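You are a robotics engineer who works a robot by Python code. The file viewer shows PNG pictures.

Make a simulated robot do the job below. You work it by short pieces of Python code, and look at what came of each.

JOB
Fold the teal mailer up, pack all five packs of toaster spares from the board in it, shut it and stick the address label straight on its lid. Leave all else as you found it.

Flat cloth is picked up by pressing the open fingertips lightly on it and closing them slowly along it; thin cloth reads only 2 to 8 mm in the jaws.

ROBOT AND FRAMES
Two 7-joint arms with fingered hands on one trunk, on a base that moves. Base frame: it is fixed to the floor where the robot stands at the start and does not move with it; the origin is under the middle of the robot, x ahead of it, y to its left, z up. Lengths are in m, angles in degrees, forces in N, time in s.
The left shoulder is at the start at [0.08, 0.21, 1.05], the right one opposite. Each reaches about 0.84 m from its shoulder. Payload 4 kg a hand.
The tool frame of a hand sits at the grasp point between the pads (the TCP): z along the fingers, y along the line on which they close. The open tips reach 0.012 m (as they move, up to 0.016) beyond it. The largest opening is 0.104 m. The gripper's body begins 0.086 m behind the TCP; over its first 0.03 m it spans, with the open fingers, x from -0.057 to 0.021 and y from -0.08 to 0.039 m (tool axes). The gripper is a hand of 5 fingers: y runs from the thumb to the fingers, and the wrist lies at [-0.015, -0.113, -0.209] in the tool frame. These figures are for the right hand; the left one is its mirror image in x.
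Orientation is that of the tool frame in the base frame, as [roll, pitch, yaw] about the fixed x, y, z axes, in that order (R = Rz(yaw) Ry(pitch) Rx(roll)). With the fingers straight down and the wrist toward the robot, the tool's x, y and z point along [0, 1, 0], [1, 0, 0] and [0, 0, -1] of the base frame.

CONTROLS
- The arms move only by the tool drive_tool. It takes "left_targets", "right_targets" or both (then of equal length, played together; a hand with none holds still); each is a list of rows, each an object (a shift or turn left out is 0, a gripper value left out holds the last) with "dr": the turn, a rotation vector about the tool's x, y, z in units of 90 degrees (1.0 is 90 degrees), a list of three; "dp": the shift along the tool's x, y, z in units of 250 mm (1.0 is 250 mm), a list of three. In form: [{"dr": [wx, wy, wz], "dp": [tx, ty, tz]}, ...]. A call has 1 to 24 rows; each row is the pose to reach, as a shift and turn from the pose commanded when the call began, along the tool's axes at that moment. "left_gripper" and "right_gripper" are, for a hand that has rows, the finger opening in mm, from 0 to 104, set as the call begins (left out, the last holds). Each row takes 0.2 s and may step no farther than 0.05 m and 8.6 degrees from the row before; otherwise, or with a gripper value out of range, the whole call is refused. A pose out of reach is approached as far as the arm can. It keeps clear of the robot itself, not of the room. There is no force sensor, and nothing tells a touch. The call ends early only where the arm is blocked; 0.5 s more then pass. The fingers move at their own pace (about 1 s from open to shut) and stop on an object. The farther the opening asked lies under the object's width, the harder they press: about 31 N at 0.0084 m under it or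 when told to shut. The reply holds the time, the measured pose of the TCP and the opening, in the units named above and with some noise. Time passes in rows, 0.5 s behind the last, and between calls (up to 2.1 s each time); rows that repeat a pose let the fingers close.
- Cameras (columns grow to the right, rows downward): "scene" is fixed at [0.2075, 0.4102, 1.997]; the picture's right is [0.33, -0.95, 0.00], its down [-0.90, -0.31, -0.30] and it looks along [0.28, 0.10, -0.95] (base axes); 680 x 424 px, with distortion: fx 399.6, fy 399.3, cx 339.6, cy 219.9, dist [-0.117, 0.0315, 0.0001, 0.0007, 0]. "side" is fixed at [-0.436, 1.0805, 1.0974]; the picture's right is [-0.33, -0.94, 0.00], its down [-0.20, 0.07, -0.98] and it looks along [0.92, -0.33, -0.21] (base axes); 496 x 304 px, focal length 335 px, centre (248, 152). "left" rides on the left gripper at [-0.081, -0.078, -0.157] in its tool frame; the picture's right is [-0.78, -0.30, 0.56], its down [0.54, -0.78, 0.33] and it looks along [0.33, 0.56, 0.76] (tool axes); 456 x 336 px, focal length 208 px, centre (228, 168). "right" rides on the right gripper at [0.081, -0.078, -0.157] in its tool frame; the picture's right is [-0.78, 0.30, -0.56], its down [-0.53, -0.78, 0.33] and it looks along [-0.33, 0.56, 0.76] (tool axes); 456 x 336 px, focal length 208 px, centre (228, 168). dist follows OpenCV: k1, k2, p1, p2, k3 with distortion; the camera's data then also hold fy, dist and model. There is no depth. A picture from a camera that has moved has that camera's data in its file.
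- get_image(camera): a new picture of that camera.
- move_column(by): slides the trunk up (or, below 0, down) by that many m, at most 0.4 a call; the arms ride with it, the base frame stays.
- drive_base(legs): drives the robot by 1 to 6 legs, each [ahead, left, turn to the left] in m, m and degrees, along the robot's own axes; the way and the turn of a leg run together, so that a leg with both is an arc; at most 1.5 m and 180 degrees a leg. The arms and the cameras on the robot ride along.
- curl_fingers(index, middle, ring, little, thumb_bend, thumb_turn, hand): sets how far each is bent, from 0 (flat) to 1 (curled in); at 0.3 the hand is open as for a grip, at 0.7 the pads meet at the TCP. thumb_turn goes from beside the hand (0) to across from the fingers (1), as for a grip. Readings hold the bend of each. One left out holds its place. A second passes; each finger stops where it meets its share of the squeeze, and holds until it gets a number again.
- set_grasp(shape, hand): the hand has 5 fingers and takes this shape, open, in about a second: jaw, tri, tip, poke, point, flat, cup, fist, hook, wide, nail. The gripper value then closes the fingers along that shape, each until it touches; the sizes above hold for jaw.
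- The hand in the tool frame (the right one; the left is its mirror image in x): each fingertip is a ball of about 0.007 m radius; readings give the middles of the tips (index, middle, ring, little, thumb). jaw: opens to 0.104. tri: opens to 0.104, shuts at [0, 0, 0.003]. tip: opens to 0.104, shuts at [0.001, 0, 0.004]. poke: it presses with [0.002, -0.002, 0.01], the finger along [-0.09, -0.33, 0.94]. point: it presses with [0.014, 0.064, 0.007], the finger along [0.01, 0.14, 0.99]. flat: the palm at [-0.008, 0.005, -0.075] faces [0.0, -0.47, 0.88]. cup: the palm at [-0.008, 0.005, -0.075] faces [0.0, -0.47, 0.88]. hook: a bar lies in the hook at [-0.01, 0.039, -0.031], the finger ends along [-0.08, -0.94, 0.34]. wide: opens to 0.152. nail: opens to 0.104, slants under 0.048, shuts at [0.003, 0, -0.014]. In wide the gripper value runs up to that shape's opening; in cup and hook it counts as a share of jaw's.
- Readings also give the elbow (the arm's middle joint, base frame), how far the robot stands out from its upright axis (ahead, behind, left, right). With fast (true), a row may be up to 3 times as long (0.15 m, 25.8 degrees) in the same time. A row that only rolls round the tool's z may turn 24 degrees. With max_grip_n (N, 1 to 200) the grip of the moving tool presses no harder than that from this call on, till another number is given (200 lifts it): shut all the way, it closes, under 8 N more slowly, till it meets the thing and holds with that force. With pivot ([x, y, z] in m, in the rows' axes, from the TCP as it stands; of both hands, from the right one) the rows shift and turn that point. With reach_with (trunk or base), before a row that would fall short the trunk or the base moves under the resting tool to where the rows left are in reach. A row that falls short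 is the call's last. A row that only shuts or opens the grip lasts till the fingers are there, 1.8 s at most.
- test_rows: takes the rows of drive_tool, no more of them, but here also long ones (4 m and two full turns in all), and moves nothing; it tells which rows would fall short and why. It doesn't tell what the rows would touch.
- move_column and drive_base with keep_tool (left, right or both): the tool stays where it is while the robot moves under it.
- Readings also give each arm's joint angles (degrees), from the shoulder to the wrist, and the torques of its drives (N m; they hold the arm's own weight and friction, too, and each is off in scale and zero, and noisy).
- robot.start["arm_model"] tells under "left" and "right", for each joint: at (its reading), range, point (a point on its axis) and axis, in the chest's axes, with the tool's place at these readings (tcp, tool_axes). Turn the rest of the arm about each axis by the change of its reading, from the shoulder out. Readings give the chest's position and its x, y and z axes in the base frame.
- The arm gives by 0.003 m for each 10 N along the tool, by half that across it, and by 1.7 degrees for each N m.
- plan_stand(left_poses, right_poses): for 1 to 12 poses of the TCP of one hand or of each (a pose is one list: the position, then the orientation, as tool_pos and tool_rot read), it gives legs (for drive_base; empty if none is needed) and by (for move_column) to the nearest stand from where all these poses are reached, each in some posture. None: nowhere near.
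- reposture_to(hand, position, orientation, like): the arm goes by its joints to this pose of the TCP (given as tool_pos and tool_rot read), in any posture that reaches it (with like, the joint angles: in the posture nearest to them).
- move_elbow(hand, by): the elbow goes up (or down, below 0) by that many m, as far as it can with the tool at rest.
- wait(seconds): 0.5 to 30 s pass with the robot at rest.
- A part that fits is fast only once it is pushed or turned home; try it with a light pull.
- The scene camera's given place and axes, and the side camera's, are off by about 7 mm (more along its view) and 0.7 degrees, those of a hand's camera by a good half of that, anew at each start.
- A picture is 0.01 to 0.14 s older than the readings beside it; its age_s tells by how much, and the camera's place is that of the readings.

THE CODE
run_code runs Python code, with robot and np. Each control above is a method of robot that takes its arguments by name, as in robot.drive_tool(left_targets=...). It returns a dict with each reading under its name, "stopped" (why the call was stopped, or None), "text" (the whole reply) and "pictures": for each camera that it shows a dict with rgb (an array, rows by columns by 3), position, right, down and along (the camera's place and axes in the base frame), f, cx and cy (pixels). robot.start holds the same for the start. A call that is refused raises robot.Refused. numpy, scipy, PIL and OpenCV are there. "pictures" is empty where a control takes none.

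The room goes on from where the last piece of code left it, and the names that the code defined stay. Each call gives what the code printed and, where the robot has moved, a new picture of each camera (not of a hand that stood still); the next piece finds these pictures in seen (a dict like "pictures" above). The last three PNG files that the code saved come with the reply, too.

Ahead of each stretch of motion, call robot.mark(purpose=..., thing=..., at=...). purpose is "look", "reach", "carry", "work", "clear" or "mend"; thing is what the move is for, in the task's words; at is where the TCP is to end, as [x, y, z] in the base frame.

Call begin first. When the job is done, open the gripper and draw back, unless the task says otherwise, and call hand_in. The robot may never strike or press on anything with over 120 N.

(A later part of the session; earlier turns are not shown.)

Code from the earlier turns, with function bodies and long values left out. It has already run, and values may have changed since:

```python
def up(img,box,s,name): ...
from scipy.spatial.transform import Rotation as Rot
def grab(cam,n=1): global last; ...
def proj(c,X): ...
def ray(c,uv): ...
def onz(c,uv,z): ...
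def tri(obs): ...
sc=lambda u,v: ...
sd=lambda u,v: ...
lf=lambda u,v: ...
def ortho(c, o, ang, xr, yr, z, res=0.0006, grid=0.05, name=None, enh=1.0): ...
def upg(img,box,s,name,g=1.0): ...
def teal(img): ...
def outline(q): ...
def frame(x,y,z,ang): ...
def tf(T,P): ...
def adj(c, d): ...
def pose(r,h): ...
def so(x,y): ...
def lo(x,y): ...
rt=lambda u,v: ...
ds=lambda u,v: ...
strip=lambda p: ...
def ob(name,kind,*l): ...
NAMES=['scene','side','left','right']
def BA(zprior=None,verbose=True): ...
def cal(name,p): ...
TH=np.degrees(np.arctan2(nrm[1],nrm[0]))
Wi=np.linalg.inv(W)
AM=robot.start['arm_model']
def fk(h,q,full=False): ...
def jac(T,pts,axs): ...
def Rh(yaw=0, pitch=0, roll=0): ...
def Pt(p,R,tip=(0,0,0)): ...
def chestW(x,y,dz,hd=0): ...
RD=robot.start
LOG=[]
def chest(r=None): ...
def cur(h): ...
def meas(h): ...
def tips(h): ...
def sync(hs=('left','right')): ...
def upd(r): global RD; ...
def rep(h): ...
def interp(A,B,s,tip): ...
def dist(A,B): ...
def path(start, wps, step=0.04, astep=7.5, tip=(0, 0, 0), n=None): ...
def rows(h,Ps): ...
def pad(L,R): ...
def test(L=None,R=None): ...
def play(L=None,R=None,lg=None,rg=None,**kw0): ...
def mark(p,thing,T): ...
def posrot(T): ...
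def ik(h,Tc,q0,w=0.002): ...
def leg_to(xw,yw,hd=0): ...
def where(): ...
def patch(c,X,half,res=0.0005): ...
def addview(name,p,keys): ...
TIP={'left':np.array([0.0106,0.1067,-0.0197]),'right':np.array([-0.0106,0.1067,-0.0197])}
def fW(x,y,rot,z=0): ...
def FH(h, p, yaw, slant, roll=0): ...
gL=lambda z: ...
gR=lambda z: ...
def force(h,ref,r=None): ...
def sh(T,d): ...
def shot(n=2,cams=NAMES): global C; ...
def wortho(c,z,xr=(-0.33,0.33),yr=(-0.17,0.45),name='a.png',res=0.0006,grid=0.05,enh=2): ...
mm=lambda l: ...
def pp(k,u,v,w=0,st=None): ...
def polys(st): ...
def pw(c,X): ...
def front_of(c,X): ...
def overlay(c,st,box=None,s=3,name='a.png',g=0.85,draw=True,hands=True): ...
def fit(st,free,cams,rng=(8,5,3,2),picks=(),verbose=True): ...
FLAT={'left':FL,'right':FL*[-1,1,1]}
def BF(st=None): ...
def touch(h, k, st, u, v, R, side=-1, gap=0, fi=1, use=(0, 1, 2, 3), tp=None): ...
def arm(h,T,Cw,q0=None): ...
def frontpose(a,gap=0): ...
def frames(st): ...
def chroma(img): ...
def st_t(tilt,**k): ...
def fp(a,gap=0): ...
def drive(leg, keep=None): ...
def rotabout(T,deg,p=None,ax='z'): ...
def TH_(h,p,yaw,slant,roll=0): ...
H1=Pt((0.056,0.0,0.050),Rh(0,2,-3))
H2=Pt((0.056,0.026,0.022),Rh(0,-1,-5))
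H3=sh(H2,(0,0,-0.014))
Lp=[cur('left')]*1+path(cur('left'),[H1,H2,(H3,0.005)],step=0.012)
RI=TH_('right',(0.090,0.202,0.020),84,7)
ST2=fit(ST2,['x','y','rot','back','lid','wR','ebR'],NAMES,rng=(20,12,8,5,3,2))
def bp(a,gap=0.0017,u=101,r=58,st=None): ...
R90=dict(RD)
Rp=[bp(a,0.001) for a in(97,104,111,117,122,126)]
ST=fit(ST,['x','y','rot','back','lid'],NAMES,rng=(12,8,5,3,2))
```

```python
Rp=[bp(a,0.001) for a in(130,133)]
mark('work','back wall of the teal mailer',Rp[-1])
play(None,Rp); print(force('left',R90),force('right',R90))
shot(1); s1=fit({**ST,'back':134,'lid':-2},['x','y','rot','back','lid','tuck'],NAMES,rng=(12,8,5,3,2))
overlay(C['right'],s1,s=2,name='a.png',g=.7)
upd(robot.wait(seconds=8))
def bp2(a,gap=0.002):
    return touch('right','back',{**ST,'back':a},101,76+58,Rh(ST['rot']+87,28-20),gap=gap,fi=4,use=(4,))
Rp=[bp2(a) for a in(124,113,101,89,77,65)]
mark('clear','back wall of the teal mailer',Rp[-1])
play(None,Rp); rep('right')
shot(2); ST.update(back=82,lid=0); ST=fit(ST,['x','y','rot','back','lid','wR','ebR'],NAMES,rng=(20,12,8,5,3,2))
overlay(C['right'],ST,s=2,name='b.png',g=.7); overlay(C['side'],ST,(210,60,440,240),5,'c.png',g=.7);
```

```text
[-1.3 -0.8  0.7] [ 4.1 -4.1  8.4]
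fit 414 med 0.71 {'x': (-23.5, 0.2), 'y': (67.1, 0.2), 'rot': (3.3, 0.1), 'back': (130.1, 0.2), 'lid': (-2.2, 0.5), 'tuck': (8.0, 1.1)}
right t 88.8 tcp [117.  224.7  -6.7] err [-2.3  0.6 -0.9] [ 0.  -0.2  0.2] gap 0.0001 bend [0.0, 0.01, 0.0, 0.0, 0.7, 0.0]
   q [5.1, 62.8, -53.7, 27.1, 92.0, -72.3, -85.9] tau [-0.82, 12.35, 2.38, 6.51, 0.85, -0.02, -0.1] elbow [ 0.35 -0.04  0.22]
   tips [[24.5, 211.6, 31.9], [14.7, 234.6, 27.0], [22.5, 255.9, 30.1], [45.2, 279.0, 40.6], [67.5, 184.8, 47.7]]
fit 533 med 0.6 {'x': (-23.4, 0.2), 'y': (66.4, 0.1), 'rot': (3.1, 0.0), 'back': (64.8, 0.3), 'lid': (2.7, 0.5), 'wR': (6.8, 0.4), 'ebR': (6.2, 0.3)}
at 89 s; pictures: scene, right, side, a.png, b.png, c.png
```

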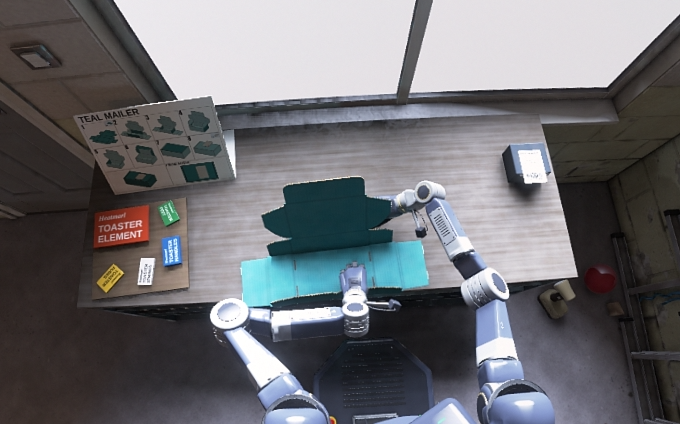

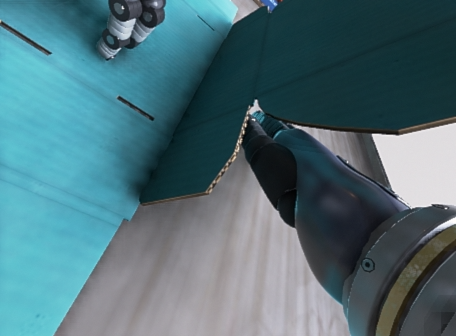

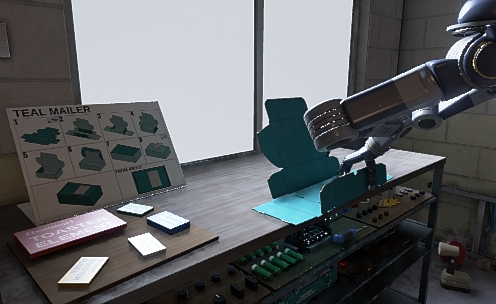

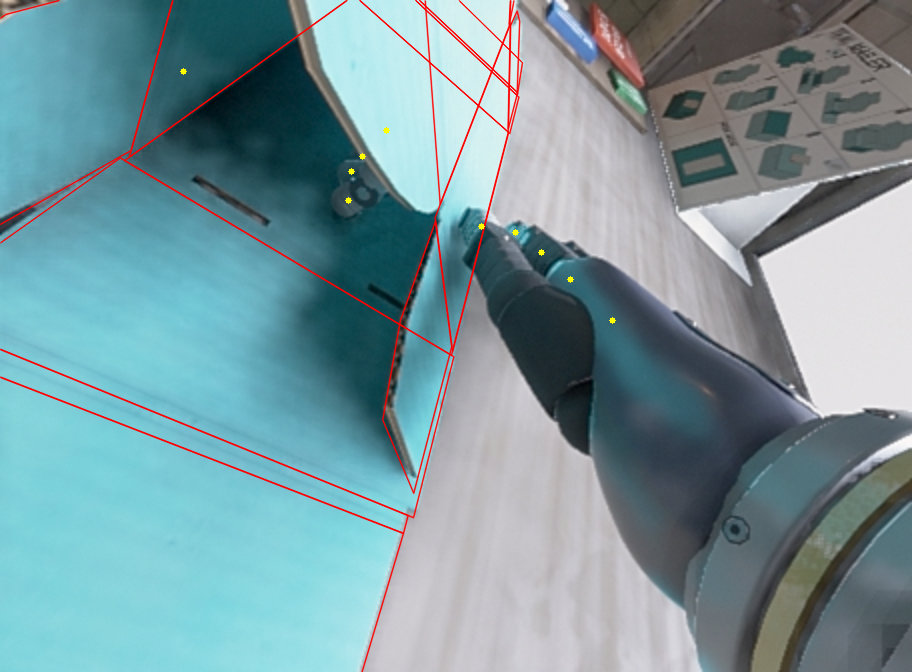

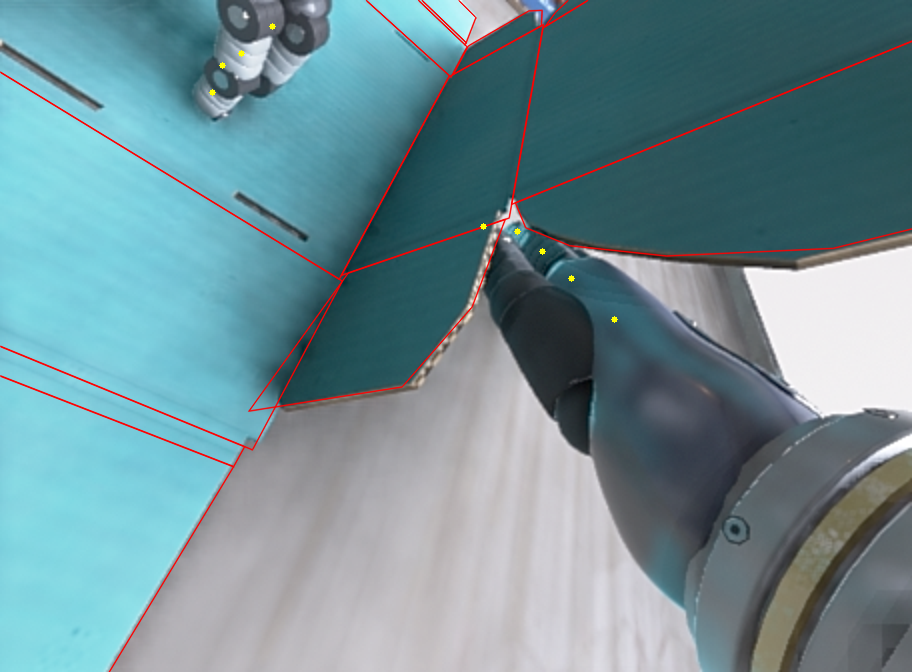

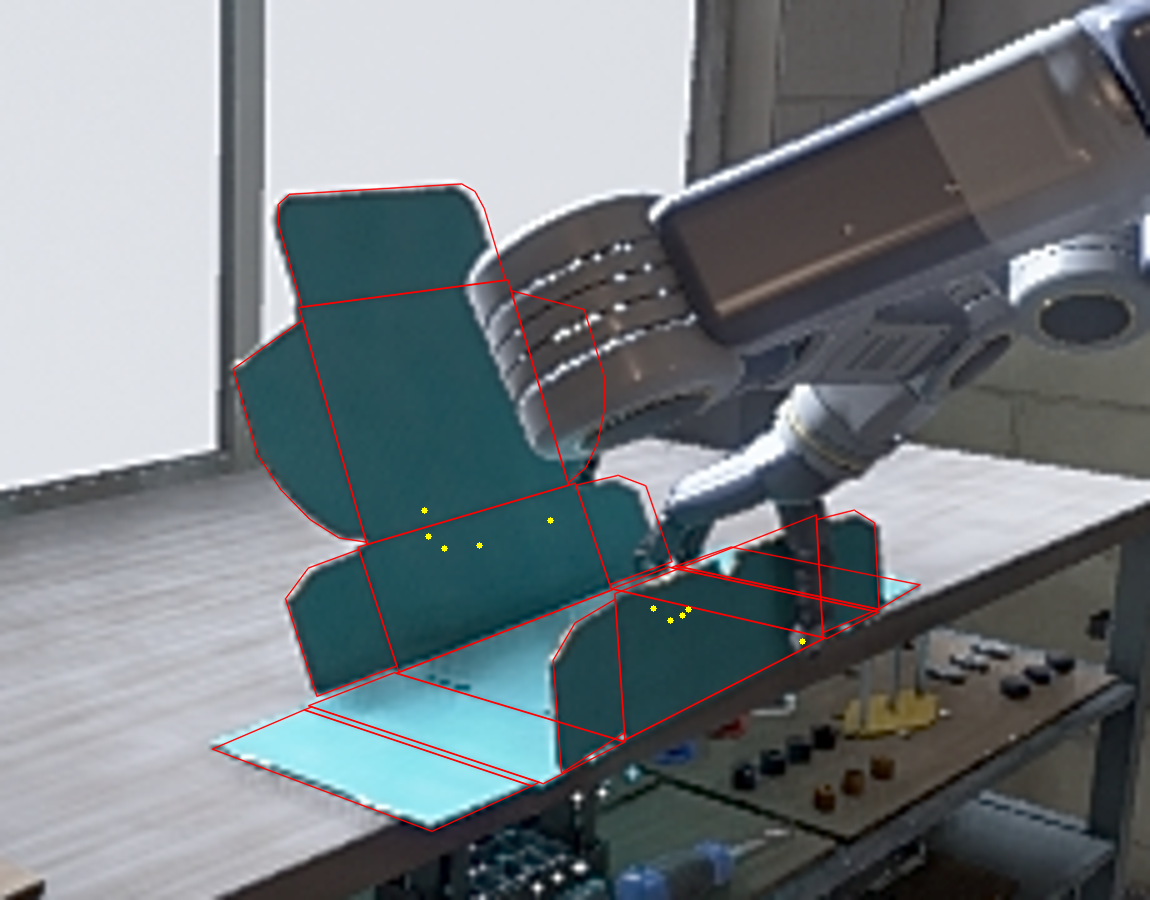

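```python
def reg(h,q):
    T,pts,axs=fk(h,q,True); m=AM[h]; g=np.array([0,0,9.81]); cols=[]; R=np.eye(3)
    for i in range(7):
        a=np.array(m['axis'][i]); a=a/np.linalg.norm(a); R=R@Rot.from_rotvec(a*np.radians(q[i]-m['at'][i])).as_matrix()
        if i in(2,4,6):
            c=np.zeros(7); c[:i+1]=np.einsum('ij,ij->i',np.cross(pts[i]-pts[:i+1],g),axs[:i+1]); cols.append(c)
            dirs=[axs[i]] if i<6 else list(T[:3,:3].T*(np.array([[1],[1],[1]]) if h=='right' else np.array([[-1],[1],[1]])))
            if i<6 and h=='left': dirs=[-axs[i]]
            for d in dirs:
                c=np.zeros(7); c[:i+1]=axs[:i+1]@np.cross(d,g)*0.1; cols.append(c)
    return np.array(cols).T
for i,r in enumerate(LOG): 
    if 'time_s' in r: print(i,r['time_s'],end='; ')
free={'left':[(0,14.3),(22,28.4),(37,38.2),(42,42.6),(49,57.1),(64,68)],'right':[(0,14.3),(22,26.2),(54,71.3)]}
A=[];b=[]
for h in free:
    seenq=[]
    for r in LOG:
        if any(a<=r['time_s']<=c for a,c in free[h]):
            q=np.array(r[h+'_joint angles'])
            if any(np.abs(q-s).max()<1 for s in seenq): continue
            seenq.append(q); A.append(reg(h,q)); b.append(r[h+'_joint torques'])
wt=np.array([1,1,1,1,2,2,2.]); A_=np.vstack([a*wt[:,None] for a in A]); b_=np.concatenate([np.array(x)*wt for x in b])
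GP=np.linalg.solve(A_.T@A_+1e-3*np.eye(A_.shape[1]),A_.T@b_); print('\n',GP,((A_@GP-b_).reshape(-1,7)/wt).std(0),len(A))
def fext(h,r=None,fi=1):
    r=r or RD; q=r[h+'_joint angles']; T,pts,axs=fk(h,q,True); tip=tf(T,r[h+'_fingertips'][fi])[0]
    J=np.cross(axs,tip-pts); dt=np.array(r[h+'_joint torques'])-reg(h,q)@GP
    F=-np.linalg.lstsq(J*wt[:,None],dt*wt,rcond=None)[0]; return np.round((Wi@chest(r))[:3,:3]@F,1)
for r in LOG[5:]: print(r['time_s'],fext('left',r),fext('right',r,4 if r['time_s']>70 else 1))
```

```text
0 1.6; 1 4.3; 2 5.2; 3 6.1; 4 10.6; 5 14.2; 6 15.3; 7 18.4; 8 20.2; 9 22.5; 10 26.1; 11 28.3; 12 30.8; 13 33.3; 14 34.8; 15 37.2; 16 38.1; 17 40.6; 18 42.5; 19 44.8; 20 47.8; 21 49.9; 22 50.8; 23 54.9; 24 57.0; 25 58.9; 26 60.2; 27 61.2; 28 62.1; 29 64.7; 30 65.8; 31 67.7; 32 69.4; 33 71.2; 34 73.6; 35 75.7; 36 77.5; 37 78.4; 38 86.4; 39 88.8; 
 [-1.3585  4.5581  2.2588  2.2404  0.2006 -0.0401  0.8504  1.1107] [0.6023 1.1967 0.2742 1.1155 0.1215 0.0877 0.1388] 21
14.2 [ 1.8  1.8 -3.2] [ 1.2  1.7 -0.7]
15.3 [ 0.9 -0.7  2.6] [ 2.7 -1.3  6.3]
18.4 [0.5 1.6 5.1] [-0.2  4.9  3.3]
20.2 [2.3 3.5 5.5] [0.9 7.  4.9]
22.5 [ 1.3  1.  -1.5] [ 1.1  0.8 -0.2]
26.1 [ 2.   1.8 -2.8] [1.6 1.2 0.1]
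28.3 [ 2.9  3.6 -2.6] [2.2 0.3 6.2]
30.8 [ 1.6 -0.9 -4. ] [-0.2  3.2 12.5]
33.3 [ 0.5 -3.4 -2.1] [-0.6  5.2 12. ]
34.8 [ 0.5 -4.2  0.2] [ 0.7  2.1 13.2]
37.2 [ 0.5 -0.2 -0. ] [ 1.5 -1.2 14.6]
38.1 [0.5 0.2 0.2] [ 1.7 -1.1 14.4]
40.6 [ 0.5 -4.8  4. ] [ 0.8  0.2 12.1]
42.5 [ 0.9  1.1 -0.8] [ 0.6  2.9 11.8]
44.8 [-1.  -8.6  7.1] [ 1.1  3.6 12.7]
47.8 [ 0.1 -1.7 10.7] [ 1.7  1.5 13.4]
49.9 [ 0.9  1.3 -0.9] [ 1.5 -0.4 14.9]
50.8 [ 1.2  1.5 -1. ] [ 1.5 -0.5 14.8]
54.9 [ 0.6 -0.  -0. ] [2.  0.5 0.1]
57.0 [ 0.7  0.4 -0.1] [1.7 1.  0.5]
58.9 [0.8 0.2 0.3] [1.8 0.8 0.6]
60.2 [ 0.6 -0.2  0.4] [1.7 0.9 0.4]
61.2 [ 0.2  1.2 -0.3] [2.1 0.7 0.7]
62.1 [-0.2  0.9 -0.2] [1.6 0.8 0.4]
64.7 [ 0.6 -1.   0.3] [2.3 0.5 1.2]
65.8 [ 0.9 -1.3 -0. ] [2.4 0.3 0.8]
67.7 [ 1.1 -1.1 -1.1] [ 2.8 -0.   0.5]
69.4 [ 0.4 -0.2 -0.7] [ 1.8  1.  -0. ]
71.2 [ 1.1 -0.6 -0.1] [ 2.4  1.2 -0.5]
73.6 [-1.9 -2.1 19.6] [ 5.7  0.1 -4.7]
75.7 [-2.1 -1.4 15. ] [ 2.9  6.3 -1.5]
77.5 [-2.2 -1.5 15.3] [1.7 4.5 0.9]
78.4 [-3.  -1.9 15.4] [4.3 4.8 5. ]
86.4 [-2.3 -1.3 14.8] [1.8 3.  1.7]
88.8 [-2.  -1.4 15. ] [2.  1.9 0.3]
at 89 s; pictures: none, as the robot has not moved
```

```python
tp=np.array([0.0,0.036,0.004]); p0=tf(cur('left'),tp)[0]; print(p0)
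Hn=Pt(p0+[0,-0.023,0.0],Rh(1,8,-5),tp)
Lp=path(cur('left'),[sh(cur('left'),(0,0,0.012)),sh(Hn,(0,0,0.012)),(Hn,0.006)],step=0.012,astep=5)
mark('reach','base of the teal mailer',Hn)
play(Lp); rep('left'); print(fext('left'))
shot(1); ST=fit(ST,['x','y','rot','back','lid'],['scene','right','side'],rng=(8,5,3,2))
def bp3(a,gap=0.001):
    s=np.clip((a-65)/70,0,1)
    return touch('right','back',{**ST,'back':a},100,76+58+7*s,Rh(ST['rot']+87,28-20-3*s),gap=gap,fi=4,use=(4,))
Rp=[bp3(a) for a in(74,84,95,106,117,126,133,139)]
mark('work','back wall of the teal mailer',Rp[-1])
play(None,Rp); rep('right'); print(fext('left'),fext('right',fi=4))
shot(2); s1=fit({**ST,'back':136,'lid':0,'wR':4,'ebR':0},['x','y','rot','back','lid'],NAMES,rng=(12,8,5,3,2))
print(tf(np.linalg.inv(frames(s1)['back']),tips('right'))[4]*1000)
overlay(C['right'],s1,s=2,name='a.png',g=.7); overlay(C['side'],s1,(210,60,440,240),5,'c.png',g=.7);
```

```text
[0.0563 0.0619 0.0034]
left t 90.3 tcp [55.9  3.3  8.8] err [-0.8  0.6  6.5] [1.5 0.3 0.2] gap 0.0691 bend [0.43, 0.44, 0.43, 0.44, 0.43, 0.99]
   q [34.5, 58.4, -122.4, 119.3, 0.0, -87.4, 105.3] tau [0.11, 4.69, -0.43, 0.09, 1.18, 0.02, 0.19] elbow [-0.27 -0.09  0.22]
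   tips [[61.1, 45.8, 12.6], [44.5, 45.3, 12.8], [28.2, 44.9, 13.4], [12.0, 42.9, 25.4], [57.6, -38.5, -1.0]]
[ 0.2 -2.1 14. ]
fit 526 med 0.57 {'x': (-23.3, 0.2), 'y': (66.3, 0.2), 'rot': (3.4, 0.1), 'back': (64.3, 0.3), 'lid': (3.2, 0.4)}
right t 92.4 tcp [123.8 148.7   0.4] err [-2.1  2.5  2.7] [-0.4  0.2 -0.4] gap 0.0001 bend [0.0, 0.01, 0.0, 0.0, 0.7, 0.0]
   q [20.6, 52.1, -62.3, 60.1, 82.8, -72.0, -67.3] tau [-3.77, 7.29, 1.92, 6.26, 0.72, -0.82, -0.35] elbow [ 0.41 -0.1   0.18]
   tips [[29.5, 137.0, 34.9], [20.2, 160.1, 29.3], [28.1, 181.3, 32.7], [50.6, 204.2, 44.0], [70.3, 111.8, 52.9]]
[-1.2 -5.1 17.5] [4.3 6.7 2.8]
fit 415 med 0.74 {'x': (-24.0, 0.2), 'y': (66.9, 0.2), 'rot': (3.4, 0.1), 'back': (133.1, 0.5), 'lid': (10.5, 0.7)}
[ 96.7832 139.57    -9.0901]
at 92 s; pictures: scene, right, left, side, a.png, c.png
```

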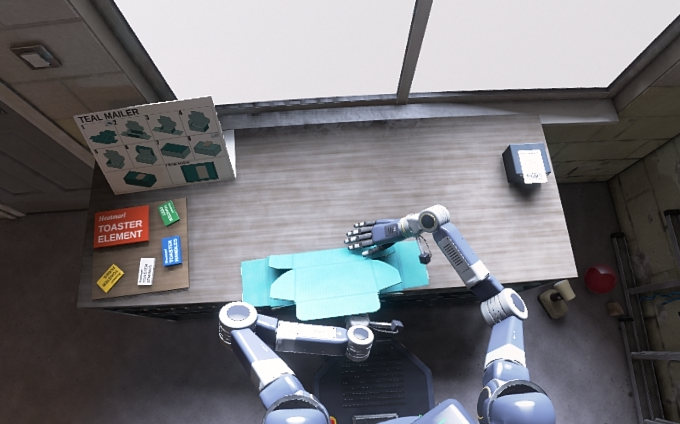

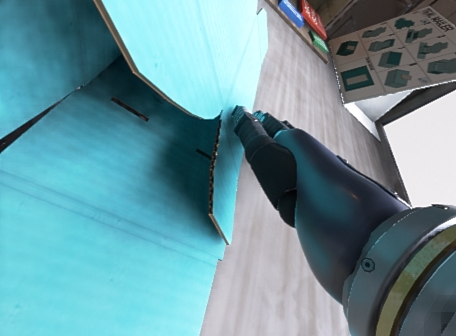

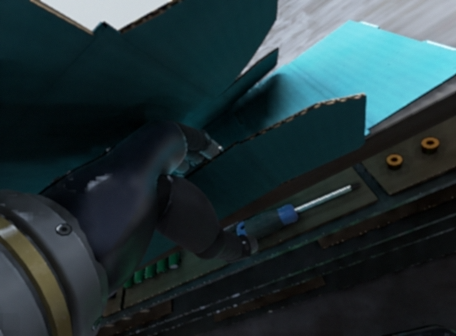

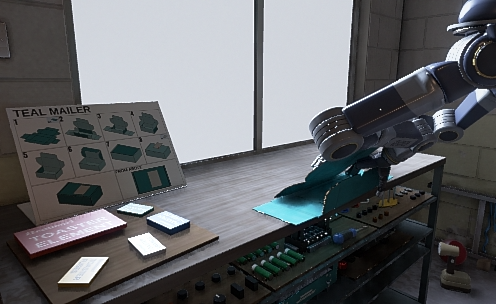

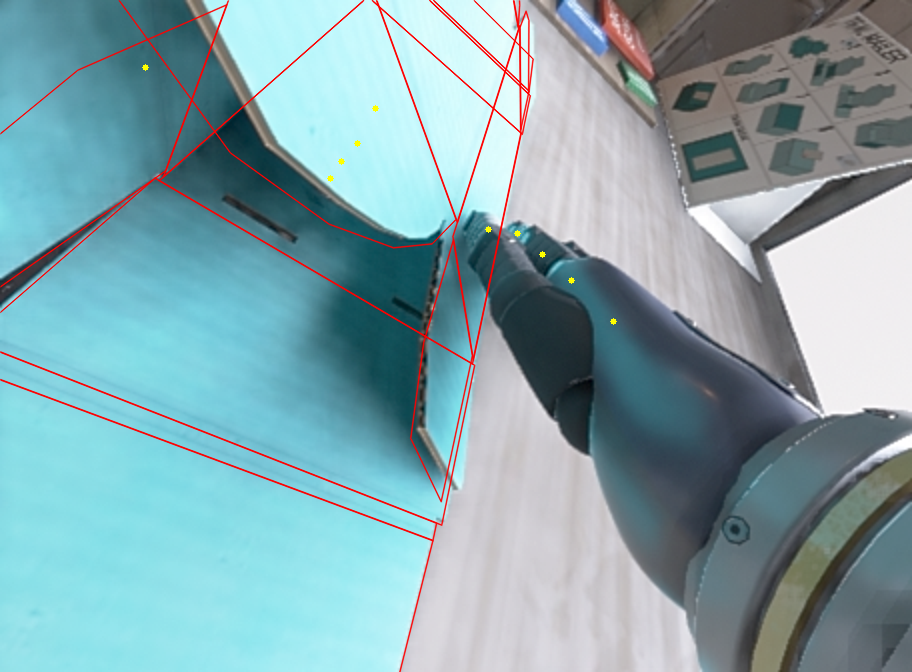

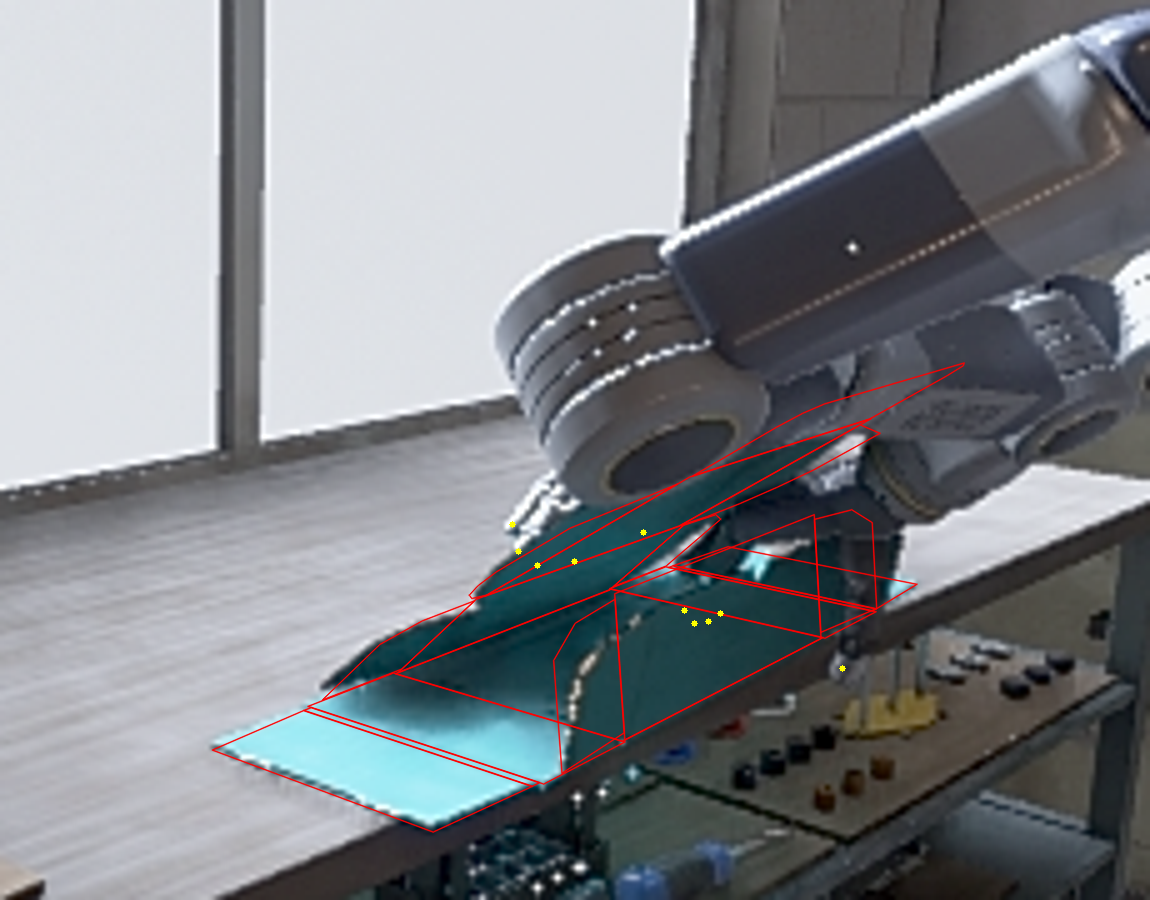

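```python
def thumb_angle():
    p=tf(np.linalg.inv(BF()),tips('right')[4])[0]*1000; dv,h=p[1]-76,p[2]-0.3; r=np.hypot(dv,h)
    return round(np.degrees(np.arctan2(h,dv)+np.arcsin(9.3/r)),1),round(r,1),round(p[0],1)
print(thumb_angle())
Rp=[bp3(a) for a in(144,148)]
mark('work','back wall of the teal mailer',Rp[-1])
play(None,Rp); print(fext('left'),fext('right',fi=4),thumb_angle())
if np.linalg.norm(fext('right',fi=4))<15:
    play(None,[bp3(152),bp3(155)]); print(fext('left'),fext('right',fi=4),thumb_angle())
rep('right'); rep('left')
shot(2); s1={**ST,'back':thumb_angle()[0],'lid':0,'wR':4,'ebR':-10,'ebL':-10,'front':85}
overlay(C['right'],s1,s=2,name='a.png',g=.7); overlay(C['side'],s1,(210,60,440,240),5,'c.png',g=.7); overlay(C['left'],s1,s=2,name='b.png',g=.6);
```

```text
(np.float64(132.8), np.float64(63.8), np.float64(96.1))
[-0.9 -5.  16.4] [ 5.8 10.   8.3] (np.float64(135.8), np.float64(63.3), np.float64(96.6))
[-1.5 -6.5 17.2] [ 5.4 12.4 13.3] (np.float64(137.8), np.float64(62.7), np.float64(97.9))
right t 94.2 tcp [125.8 140.3  -7.9] err [-0.8  5.9  8.3] [-1.4  1.9 -1.4] gap 0.0001 bend [0.0, 0.01, 0.0, 0.0, 0.74, 0.0]
   q [22.2, 49.8, -62.0, 61.2, 83.1, -71.6, -67.6] tau [-5.43, 1.94, -2.69, 4.51, -0.78, -2.41, -0.79] elbow [ 0.41 -0.1   0.17]
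   tips [[32.4, 130.7, 29.6], [23.3, 153.8, 23.9], [31.6, 175.0, 26.6], [54.7, 197.7, 36.9], [72.2, 108.3, 48.8]]
left t 94.2 tcp [55.3  2.6  9.5] err [-1.3 -0.1  7.2] [1.8 0.4 0.5] gap 0.0693 bend [0.43, 0.43, 0.43, 0.44, 0.43, 0.99]
   q [34.3, 58.3, -122.5, 119.4, -0.4, -88.1, 105.5] tau [0.23, 4.98, 0.21, -1.27, 1.0, 0.33, 0.17] elbow [-0.27 -0.09  0.22]
   tips [[60.4, 45.1, 13.5], [43.3, 44.5, 11.4], [27.5, 44.0, 14.3], [11.3, 41.9, 26.3], [57.2, -39.2, -0.5]]
at 94 s; pictures: scene, right, side, a.png, c.png, b.png
```

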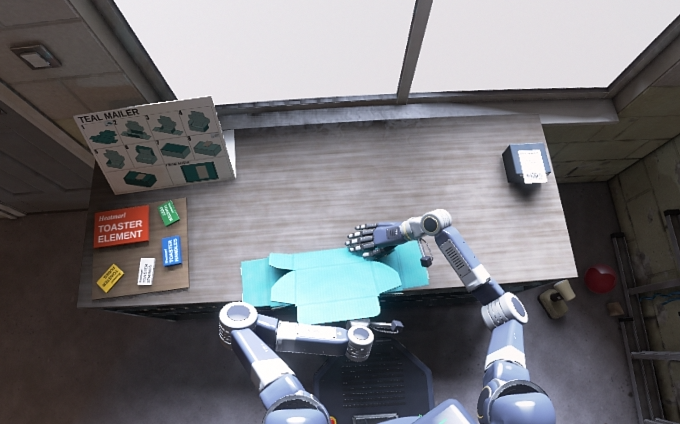

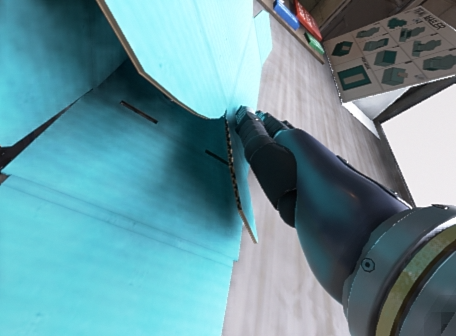

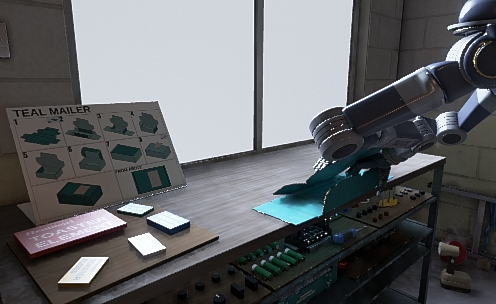

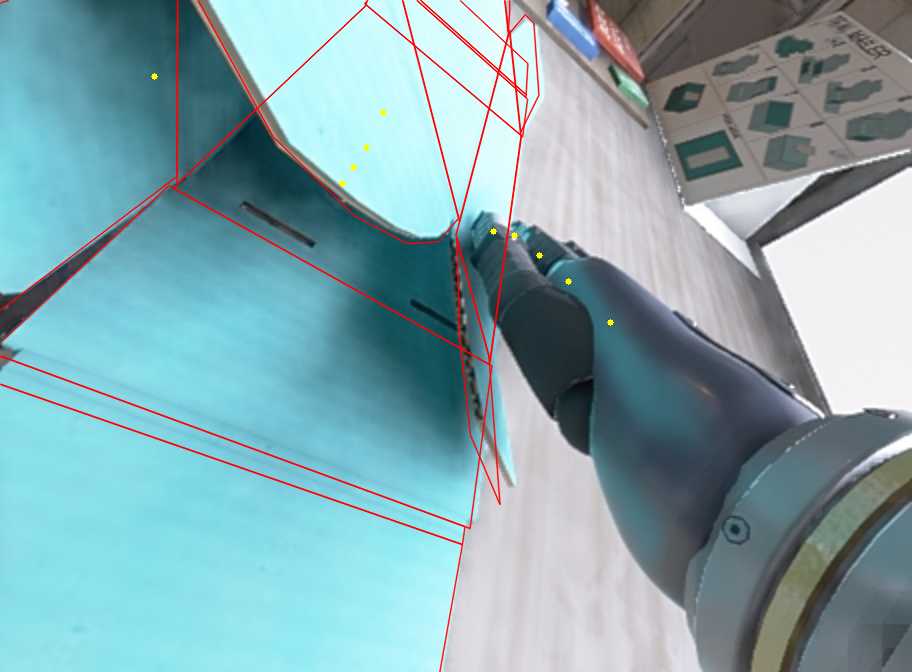

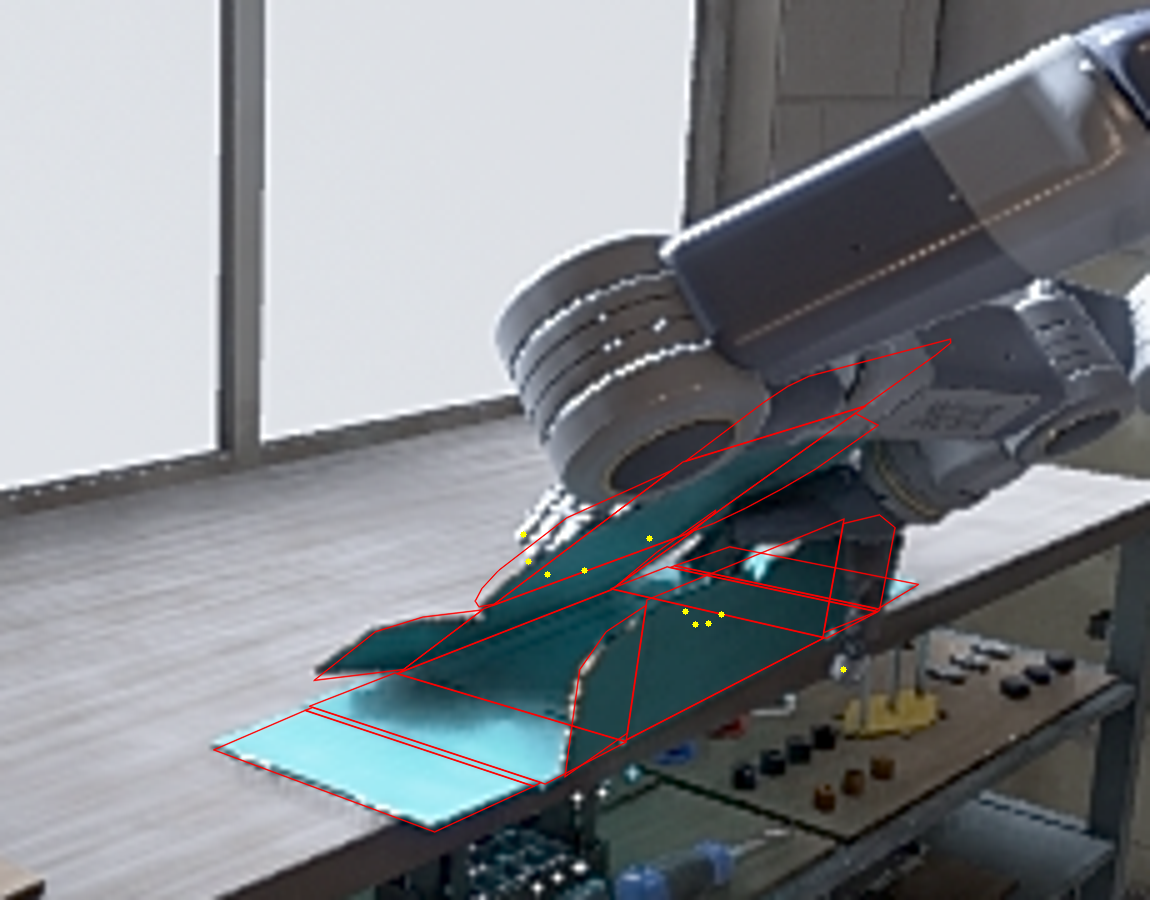

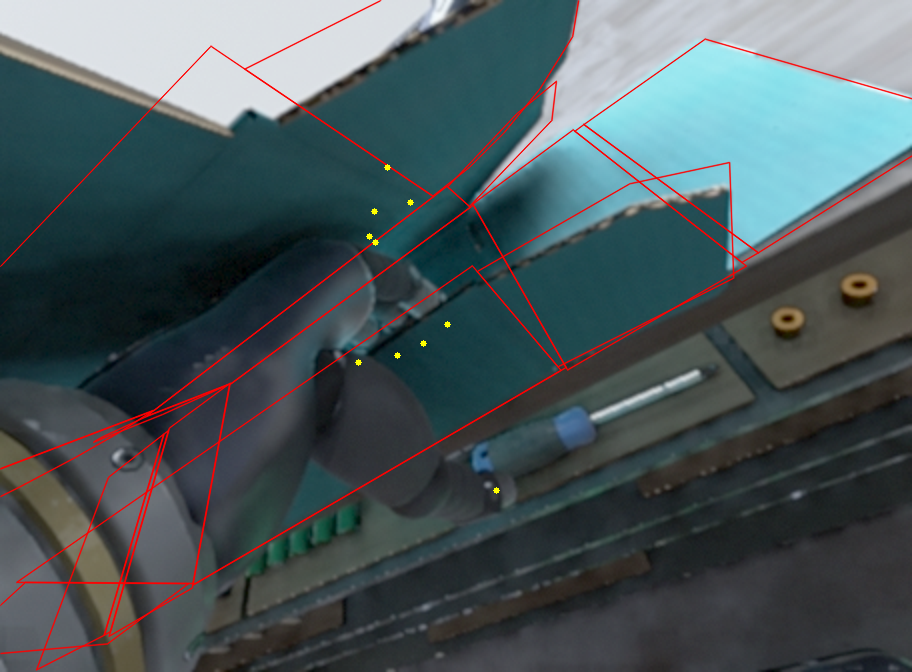

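```python
upd(robot.wait(seconds=3)); print(fext('right',fi=4),thumb_angle())
Rp=[bp3(a,0.002) for a in(146,136,125,113,101,89,78,68,60)]
mark('clear','back wall of the teal mailer',Rp[-1])
play(None,Rp); print(fext('right',fi=4),thumb_angle())
shot(2); ST.update(back=74,lid=0,ebR=0,ebL=-4,front=81); ST=fit(ST,['x','y','rot','back','lid','wR','ebR','ebL'],NAMES,rng=(20,12,8,5,3,2))
overlay(C['right'],ST,s=2,name='a.png',g=.7); overlay(C['side'],ST,(210,60,440,240),5,'c.png',g=.7); overlay(C['left'],ST,s=2,name='b.png',g=.6);
```

```text
[ 5.   8.5 16.5] (np.float64(137.8), np.float64(63.9), np.float64(97.0))
[1.1 1.4 0.3] (np.float64(57.6), np.float64(59.4), np.float64(98.0))
fit 517 med 0.53 {'x': (-23.0, 0.2), 'y': (66.2, 0.2), 'rot': (3.2, 0.1), 'back': (76.8, 0.3), 'lid': (1.3, 0.5), 'wR': (0.2, 1.5), 'ebR': (2.7, 0.3), 'ebL': (-1.3, 0.4)}
at 99 s; pictures: scene, right, side, a.png, c.png, b.png
```

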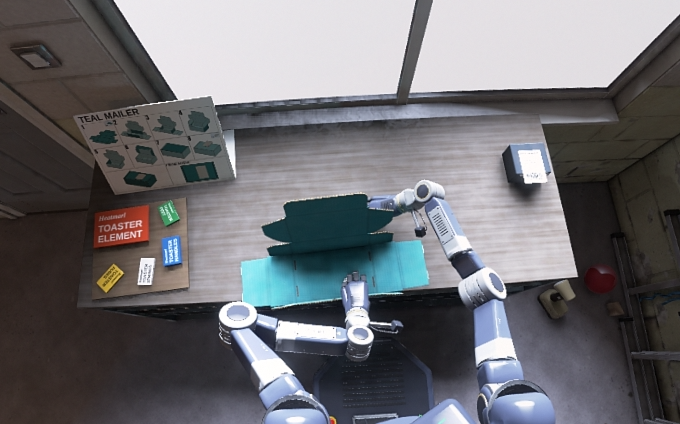

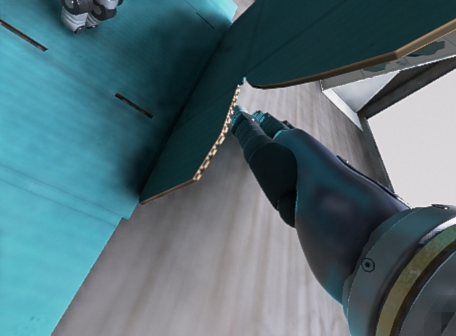

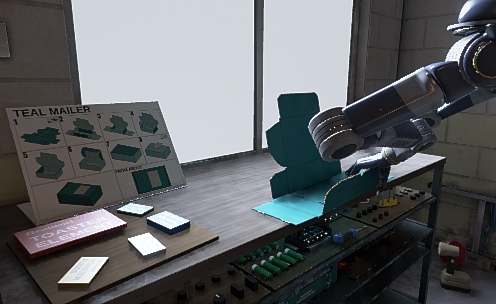

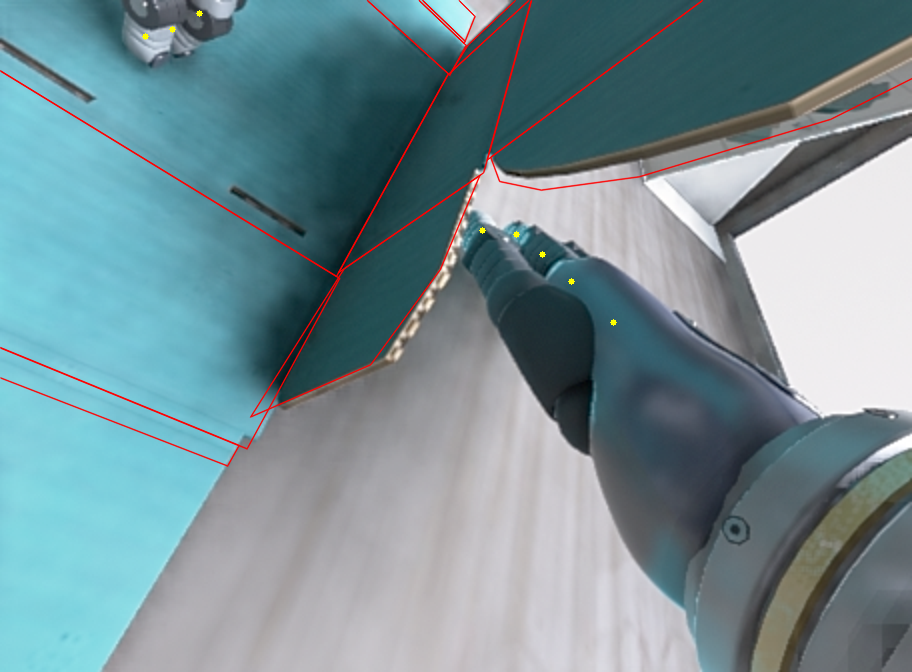

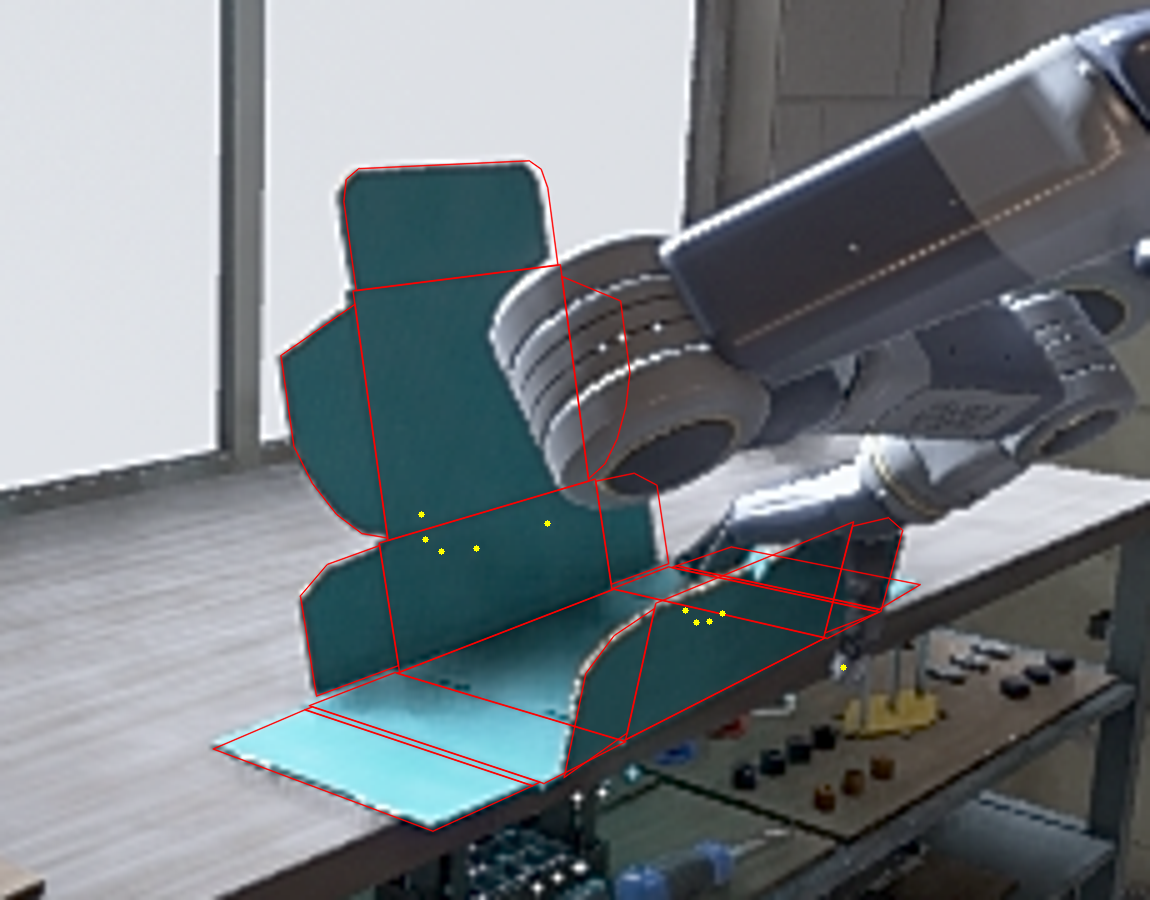

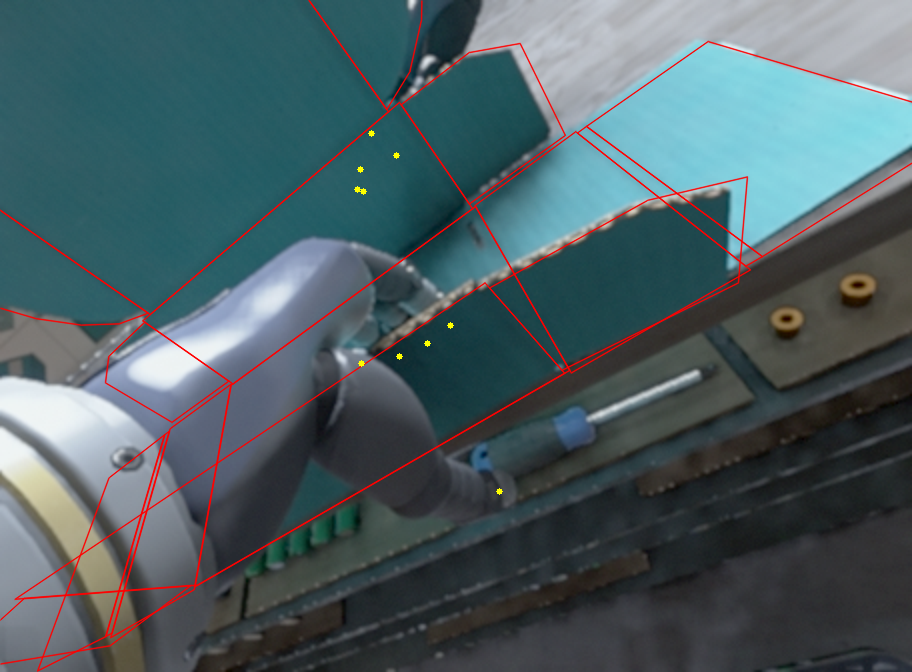

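```python
ST.update(wR=4,ebR=0,ebL=-2,efR=-3,efL=-5,front=82)
IDX={h:FLAT[h][0] for h in FLAT}
def IH(h,p,yaw,slant,roll=0): return Pt(p,Rh(yaw,28-slant,roll),IDX[h])
tests=[('left',Pt((-0.058,-0.012,0.01),Rh(0,0,-5))),('right',IH('right',(0.15,0.13,0.03),92,42)),('right',IH('right',(0.055,0.08,0.03),62,48)),('right',IH('right',(0.15,-0.05,0.03),45,45)),
('right',IH('right',(0.055,0.0,0.03),95,48)),('right',IH('right',(0.165,-0.018,-0.012),50,18)),('right',IH('right',(0.11,0.04,0.06),80,30)),('right',IH('right',(0.10,0.04,0.14),85,25)),('right',Pt((0.07,0.04,0.05),Rh(90,0)))]
for x,y,dz in[(0.097,-0.376,0.08),(0.097,-0.376,0.17),(0.03,-0.45,0.12)]:
    Cw=chestW(x,y,dz,-1); print(x,y,dz)
    for h,T in tests: arm(h,T,Cw,[50,55,-90,105,50,-80,20])
```

```text
0.097 -0.376 0.08
left [ 49. -23. -42. 128.  -4. -74. -11.] 0.0 elbow [-0.02 -0.39  0.1 ] wrist [-0.09 -0.13  0.22]
right [ 33.  66. -79.  67.  84. -80. -63.] 0.0 elbow [ 0.48 -0.08  0.25] wrist [0.31 0.16 0.26]
right [ 28.  65. -87.  95.  65. -78.   2.] 0.0 elbow [ 0.46 -0.08  0.24] wrist [0.19 0.04 0.27]
right [  62.   67. -115.  133.   46.  -72.   33.] 0.0 elbow [ 0.57 -0.19  0.26] wrist [ 0.27 -0.13  0.27]
right [ 29.  67. -89.  95.  76. -78. -31.] 0.0 elbow [ 0.46 -0.07  0.25] wrist [0.19 0.04 0.27]
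right [  84.   68. -143.  116.   22.  -14.   22.] 0.0 elbow [ 0.59 -0.29  0.27] wrist [ 0.36 -0.15  0.13]
right [ 54.  52. -84. 100.  76. -74. -41.] 0.0 elbow [ 0.51 -0.18  0.18] wrist [0.31 0.03 0.25]
right [ 50.  63. -79. 100.  91. -74. -42.] 0.0 elbow [ 0.53 -0.15  0.23] wrist [0.32 0.05 0.31]
right [ 25.  54. -76.  90.  74. -71. -36.] 0.0 elbow [ 0.43 -0.1   0.19] wrist [0.18 0.05 0.26]
0.097 -0.376 0.17
left [  74.   56. -138.  113.   -3.  -56.   86.] 0.0 elbow [-0.36 -0.23  0.3 ] wrist [-0.09 -0.13  0.22]
right [ 29.  54. -73.  58.  74. -75. -71.] 0.0 elbow [ 0.45 -0.1   0.28] wrist [0.31 0.16 0.26]
right [ 28.  43. -80.  87.  46. -78. -11.] 0.0 elbow [ 0.43 -0.14  0.24] wrist [0.19 0.04 0.27]
right [  67.   58. -131.  122.   31.  -61.   30.] 0.0 elbow [ 0.56 -0.22  0.31] wrist [ 0.27 -0.13  0.27]
right [ 30.  47. -86.  87.  58. -78. -42.] 0.0 elbow [ 0.44 -0.12  0.25] wrist [0.19 0.04 0.27]
right [  87.   54. -147.   98.   36.   -7.   -3.] 0.0 elbow [ 0.56 -0.3   0.3 ] wrist [ 0.36 -0.15  0.13]
right [ 55.  31. -79.  91.  60. -76. -57.] 0.0 elbow [ 0.45 -0.23  0.2 ] wrist [0.31 0.03 0.25]
right [ 52.  46. -81.  94.  78. -74. -53.] 0.0 elbow [ 0.49 -0.19  0.25] wrist [0.32 0.05 0.31]
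right [ 24.  38. -72.  81.  63. -69. -49.] 0.0 elbow [ 0.4  -0.15  0.22] wrist [0.18 0.05 0.26]
0.03 -0.45 0.12
left [ 67.  18. -99. 108.  -1. -72.  40.] 0.0 elbow [-0.27 -0.35  0.13] wrist [-0.09 -0.13  0.22]
right [ 22.  67. -68.  34.  83. -81. -87.] 0.0 elbow [ 0.37 -0.13  0.29] wrist [0.31 0.16 0.26]
right [ 32.  59. -80.  78.  64. -76. -21.] 0.0 elbow [ 0.4  -0.17  0.25] wrist [0.19 0.04 0.27]
right [  75.   59. -109.  116.   54.  -69.    1.] 0.0 elbow [ 0.5  -0.33  0.26] wrist [ 0.27 -0.13  0.27]
right [ 32.  62. -84.  78.  75. -79. -53.] 0.0 elbow [ 0.41 -0.17  0.27] wrist [0.19 0.04 0.27]
right [  89.   56. -125.   95.   91.  -27.  -57.] 0.0 elbow [ 0.5  -0.39  0.25] wrist [ 0.36 -0.15  0.13]
right [ 50.  53. -77.  77.  81. -75. -62.] 0.0 elbow [ 0.44 -0.24  0.22] wrist [0.31 0.03 0.25]
right [ 48.  62. -75.  78.  95. -78. -63.] 0.0 elbow [ 0.45 -0.22  0.27] wrist [0.32 0.05 0.31]
right [ 28.  54. -72.  72.  81. -72. -57.] 0.0 elbow [ 0.37 -0.18  0.23] wrist [0.18 0.05 0.26]
at 99 s; pictures: none, as the robot has not moved
```

```python
RW=IH('right',(0.215,0.165,0.055),90,48)
Rp=path(cur('right'),[sh(cur('right'),(0.10,0.005,0.004)),RW],tip=IDX['right'],step=0.035)
mark('clear','back wall of the teal mailer',RW)
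play(path(cur('left'),[sh(cur('left'),(0,0,0.0125))],n=2),Rp); rep('left')
r=upd(robot.curl_fingers(hand='right',index=0.0,middle=1.0,ring=1.0,little=1.0,thumb_bend=0.75,thumb_turn=1.0))
mark('carry','teal mailer',sh(cur('left'),(-0.067,-0.07,0)))
d=Rot.from_euler('z',TH-RD['robot x, y, heading'][2],degrees=True).apply([-0.070,0.067,0])
drive([d[0],d[1],0],keep='right'); rep('left'); rep('right'); print(RD['right_fingertips'])
shot(2); ST.update(y=42); ST=fit(ST,['x','y','rot','back'],NAMES,rng=(20,12,8,5,3,2))
overlay(C['right'],ST,s=2,name='a.png',g=.7); overlay(C['scene'],ST,(220,150,520,360),4,'c.png',g=.7); overlay(C['left'],ST,s=2,name='b.png',g=.6);
```

```text
left t 101.4 tcp [55.9  3.3 15. ] err [-0.7  0.6  0.2] [-0.   0.3  0. ] gap 0.0693 bend [0.43, 0.43, 0.43, 0.44, 0.43, 0.99]
   q [34.1, 59.5, -120.4, 120.4, 3.2, -87.9, 104.3] tau [0.26, 7.45, 3.0, 3.17, -1.02, -0.29, 0.17] elbow [-0.27 -0.08  0.23]
   tips [[61.4, 45.8, 17.7], [45.1, 45.1, 15.9], [28.4, 45.1, 18.5], [12.2, 43.5, 30.5], [57.5, -38.8, 6.3]]
robot in W [ 0.0334 -0.4492  0.    ] hd -0.77 chest z 1.1316
left t 108.8 tcp [-11.1 -68.6  14.8] err [-0.6  0.3  0.2] [-0.   0.3  0. ] gap 0.0698 bend [0.43, 0.43, 0.43, 0.43, 0.43, 0.99]
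   q [34.1, 59.4, -120.4, 120.4, 3.1, -88.0, 104.3] tau [0.4, 7.6, 3.1, 2.9, -0.86, -0.16, 0.15] elbow [-0.33 -0.15  0.23]
   tips [[-5.8, -26.1, 17.5], [-22.1, -26.8, 15.7], [-38.7, -26.9, 18.3], [-54.4, -27.5, 29.7], [-9.5, -110.7, 6.1]]
right t 108.8 tcp [311.4 179.3  64.5] err [-2.1  2.2  0.3] [ 0.1 -0.2  0.2] gap 0.0784 bend [0.0, 1.0, 1.0, 1.0, 0.82, 0.98]
   q [21.2, 76.9, -63.7, 26.2, 77.7, -88.8, -89.3] tau [-0.75, 13.45, 2.21, 3.78, 0.36, 0.01, -0.09] elbow [ 0.37 -0.11  0.29]
   tips [[211.5, 166.8, 55.1], [298.4, 189.7, 119.2], [298.2, 204.1, 126.5], [297.0, 217.0, 130.4], [304.3, 176.1, 65.9]]
[[0.0121, 0.097, -0.0257], [-0.0106, -0.0068, -0.0558], [-0.025, -0.0091, -0.0627], [-0.0379, -0.0094, -0.0667], [0.0031, 0.0062, -0.0038]]
fit 492 med 0.69 {'x': (-31.6, 0.2), 'y': (48.7, 0.3), 'rot': (-0.3, 0.1), 'back': (75.1, 0.1)}
at 109 s; pictures: scene, right, left, side, a.png, c.png, b.png
```

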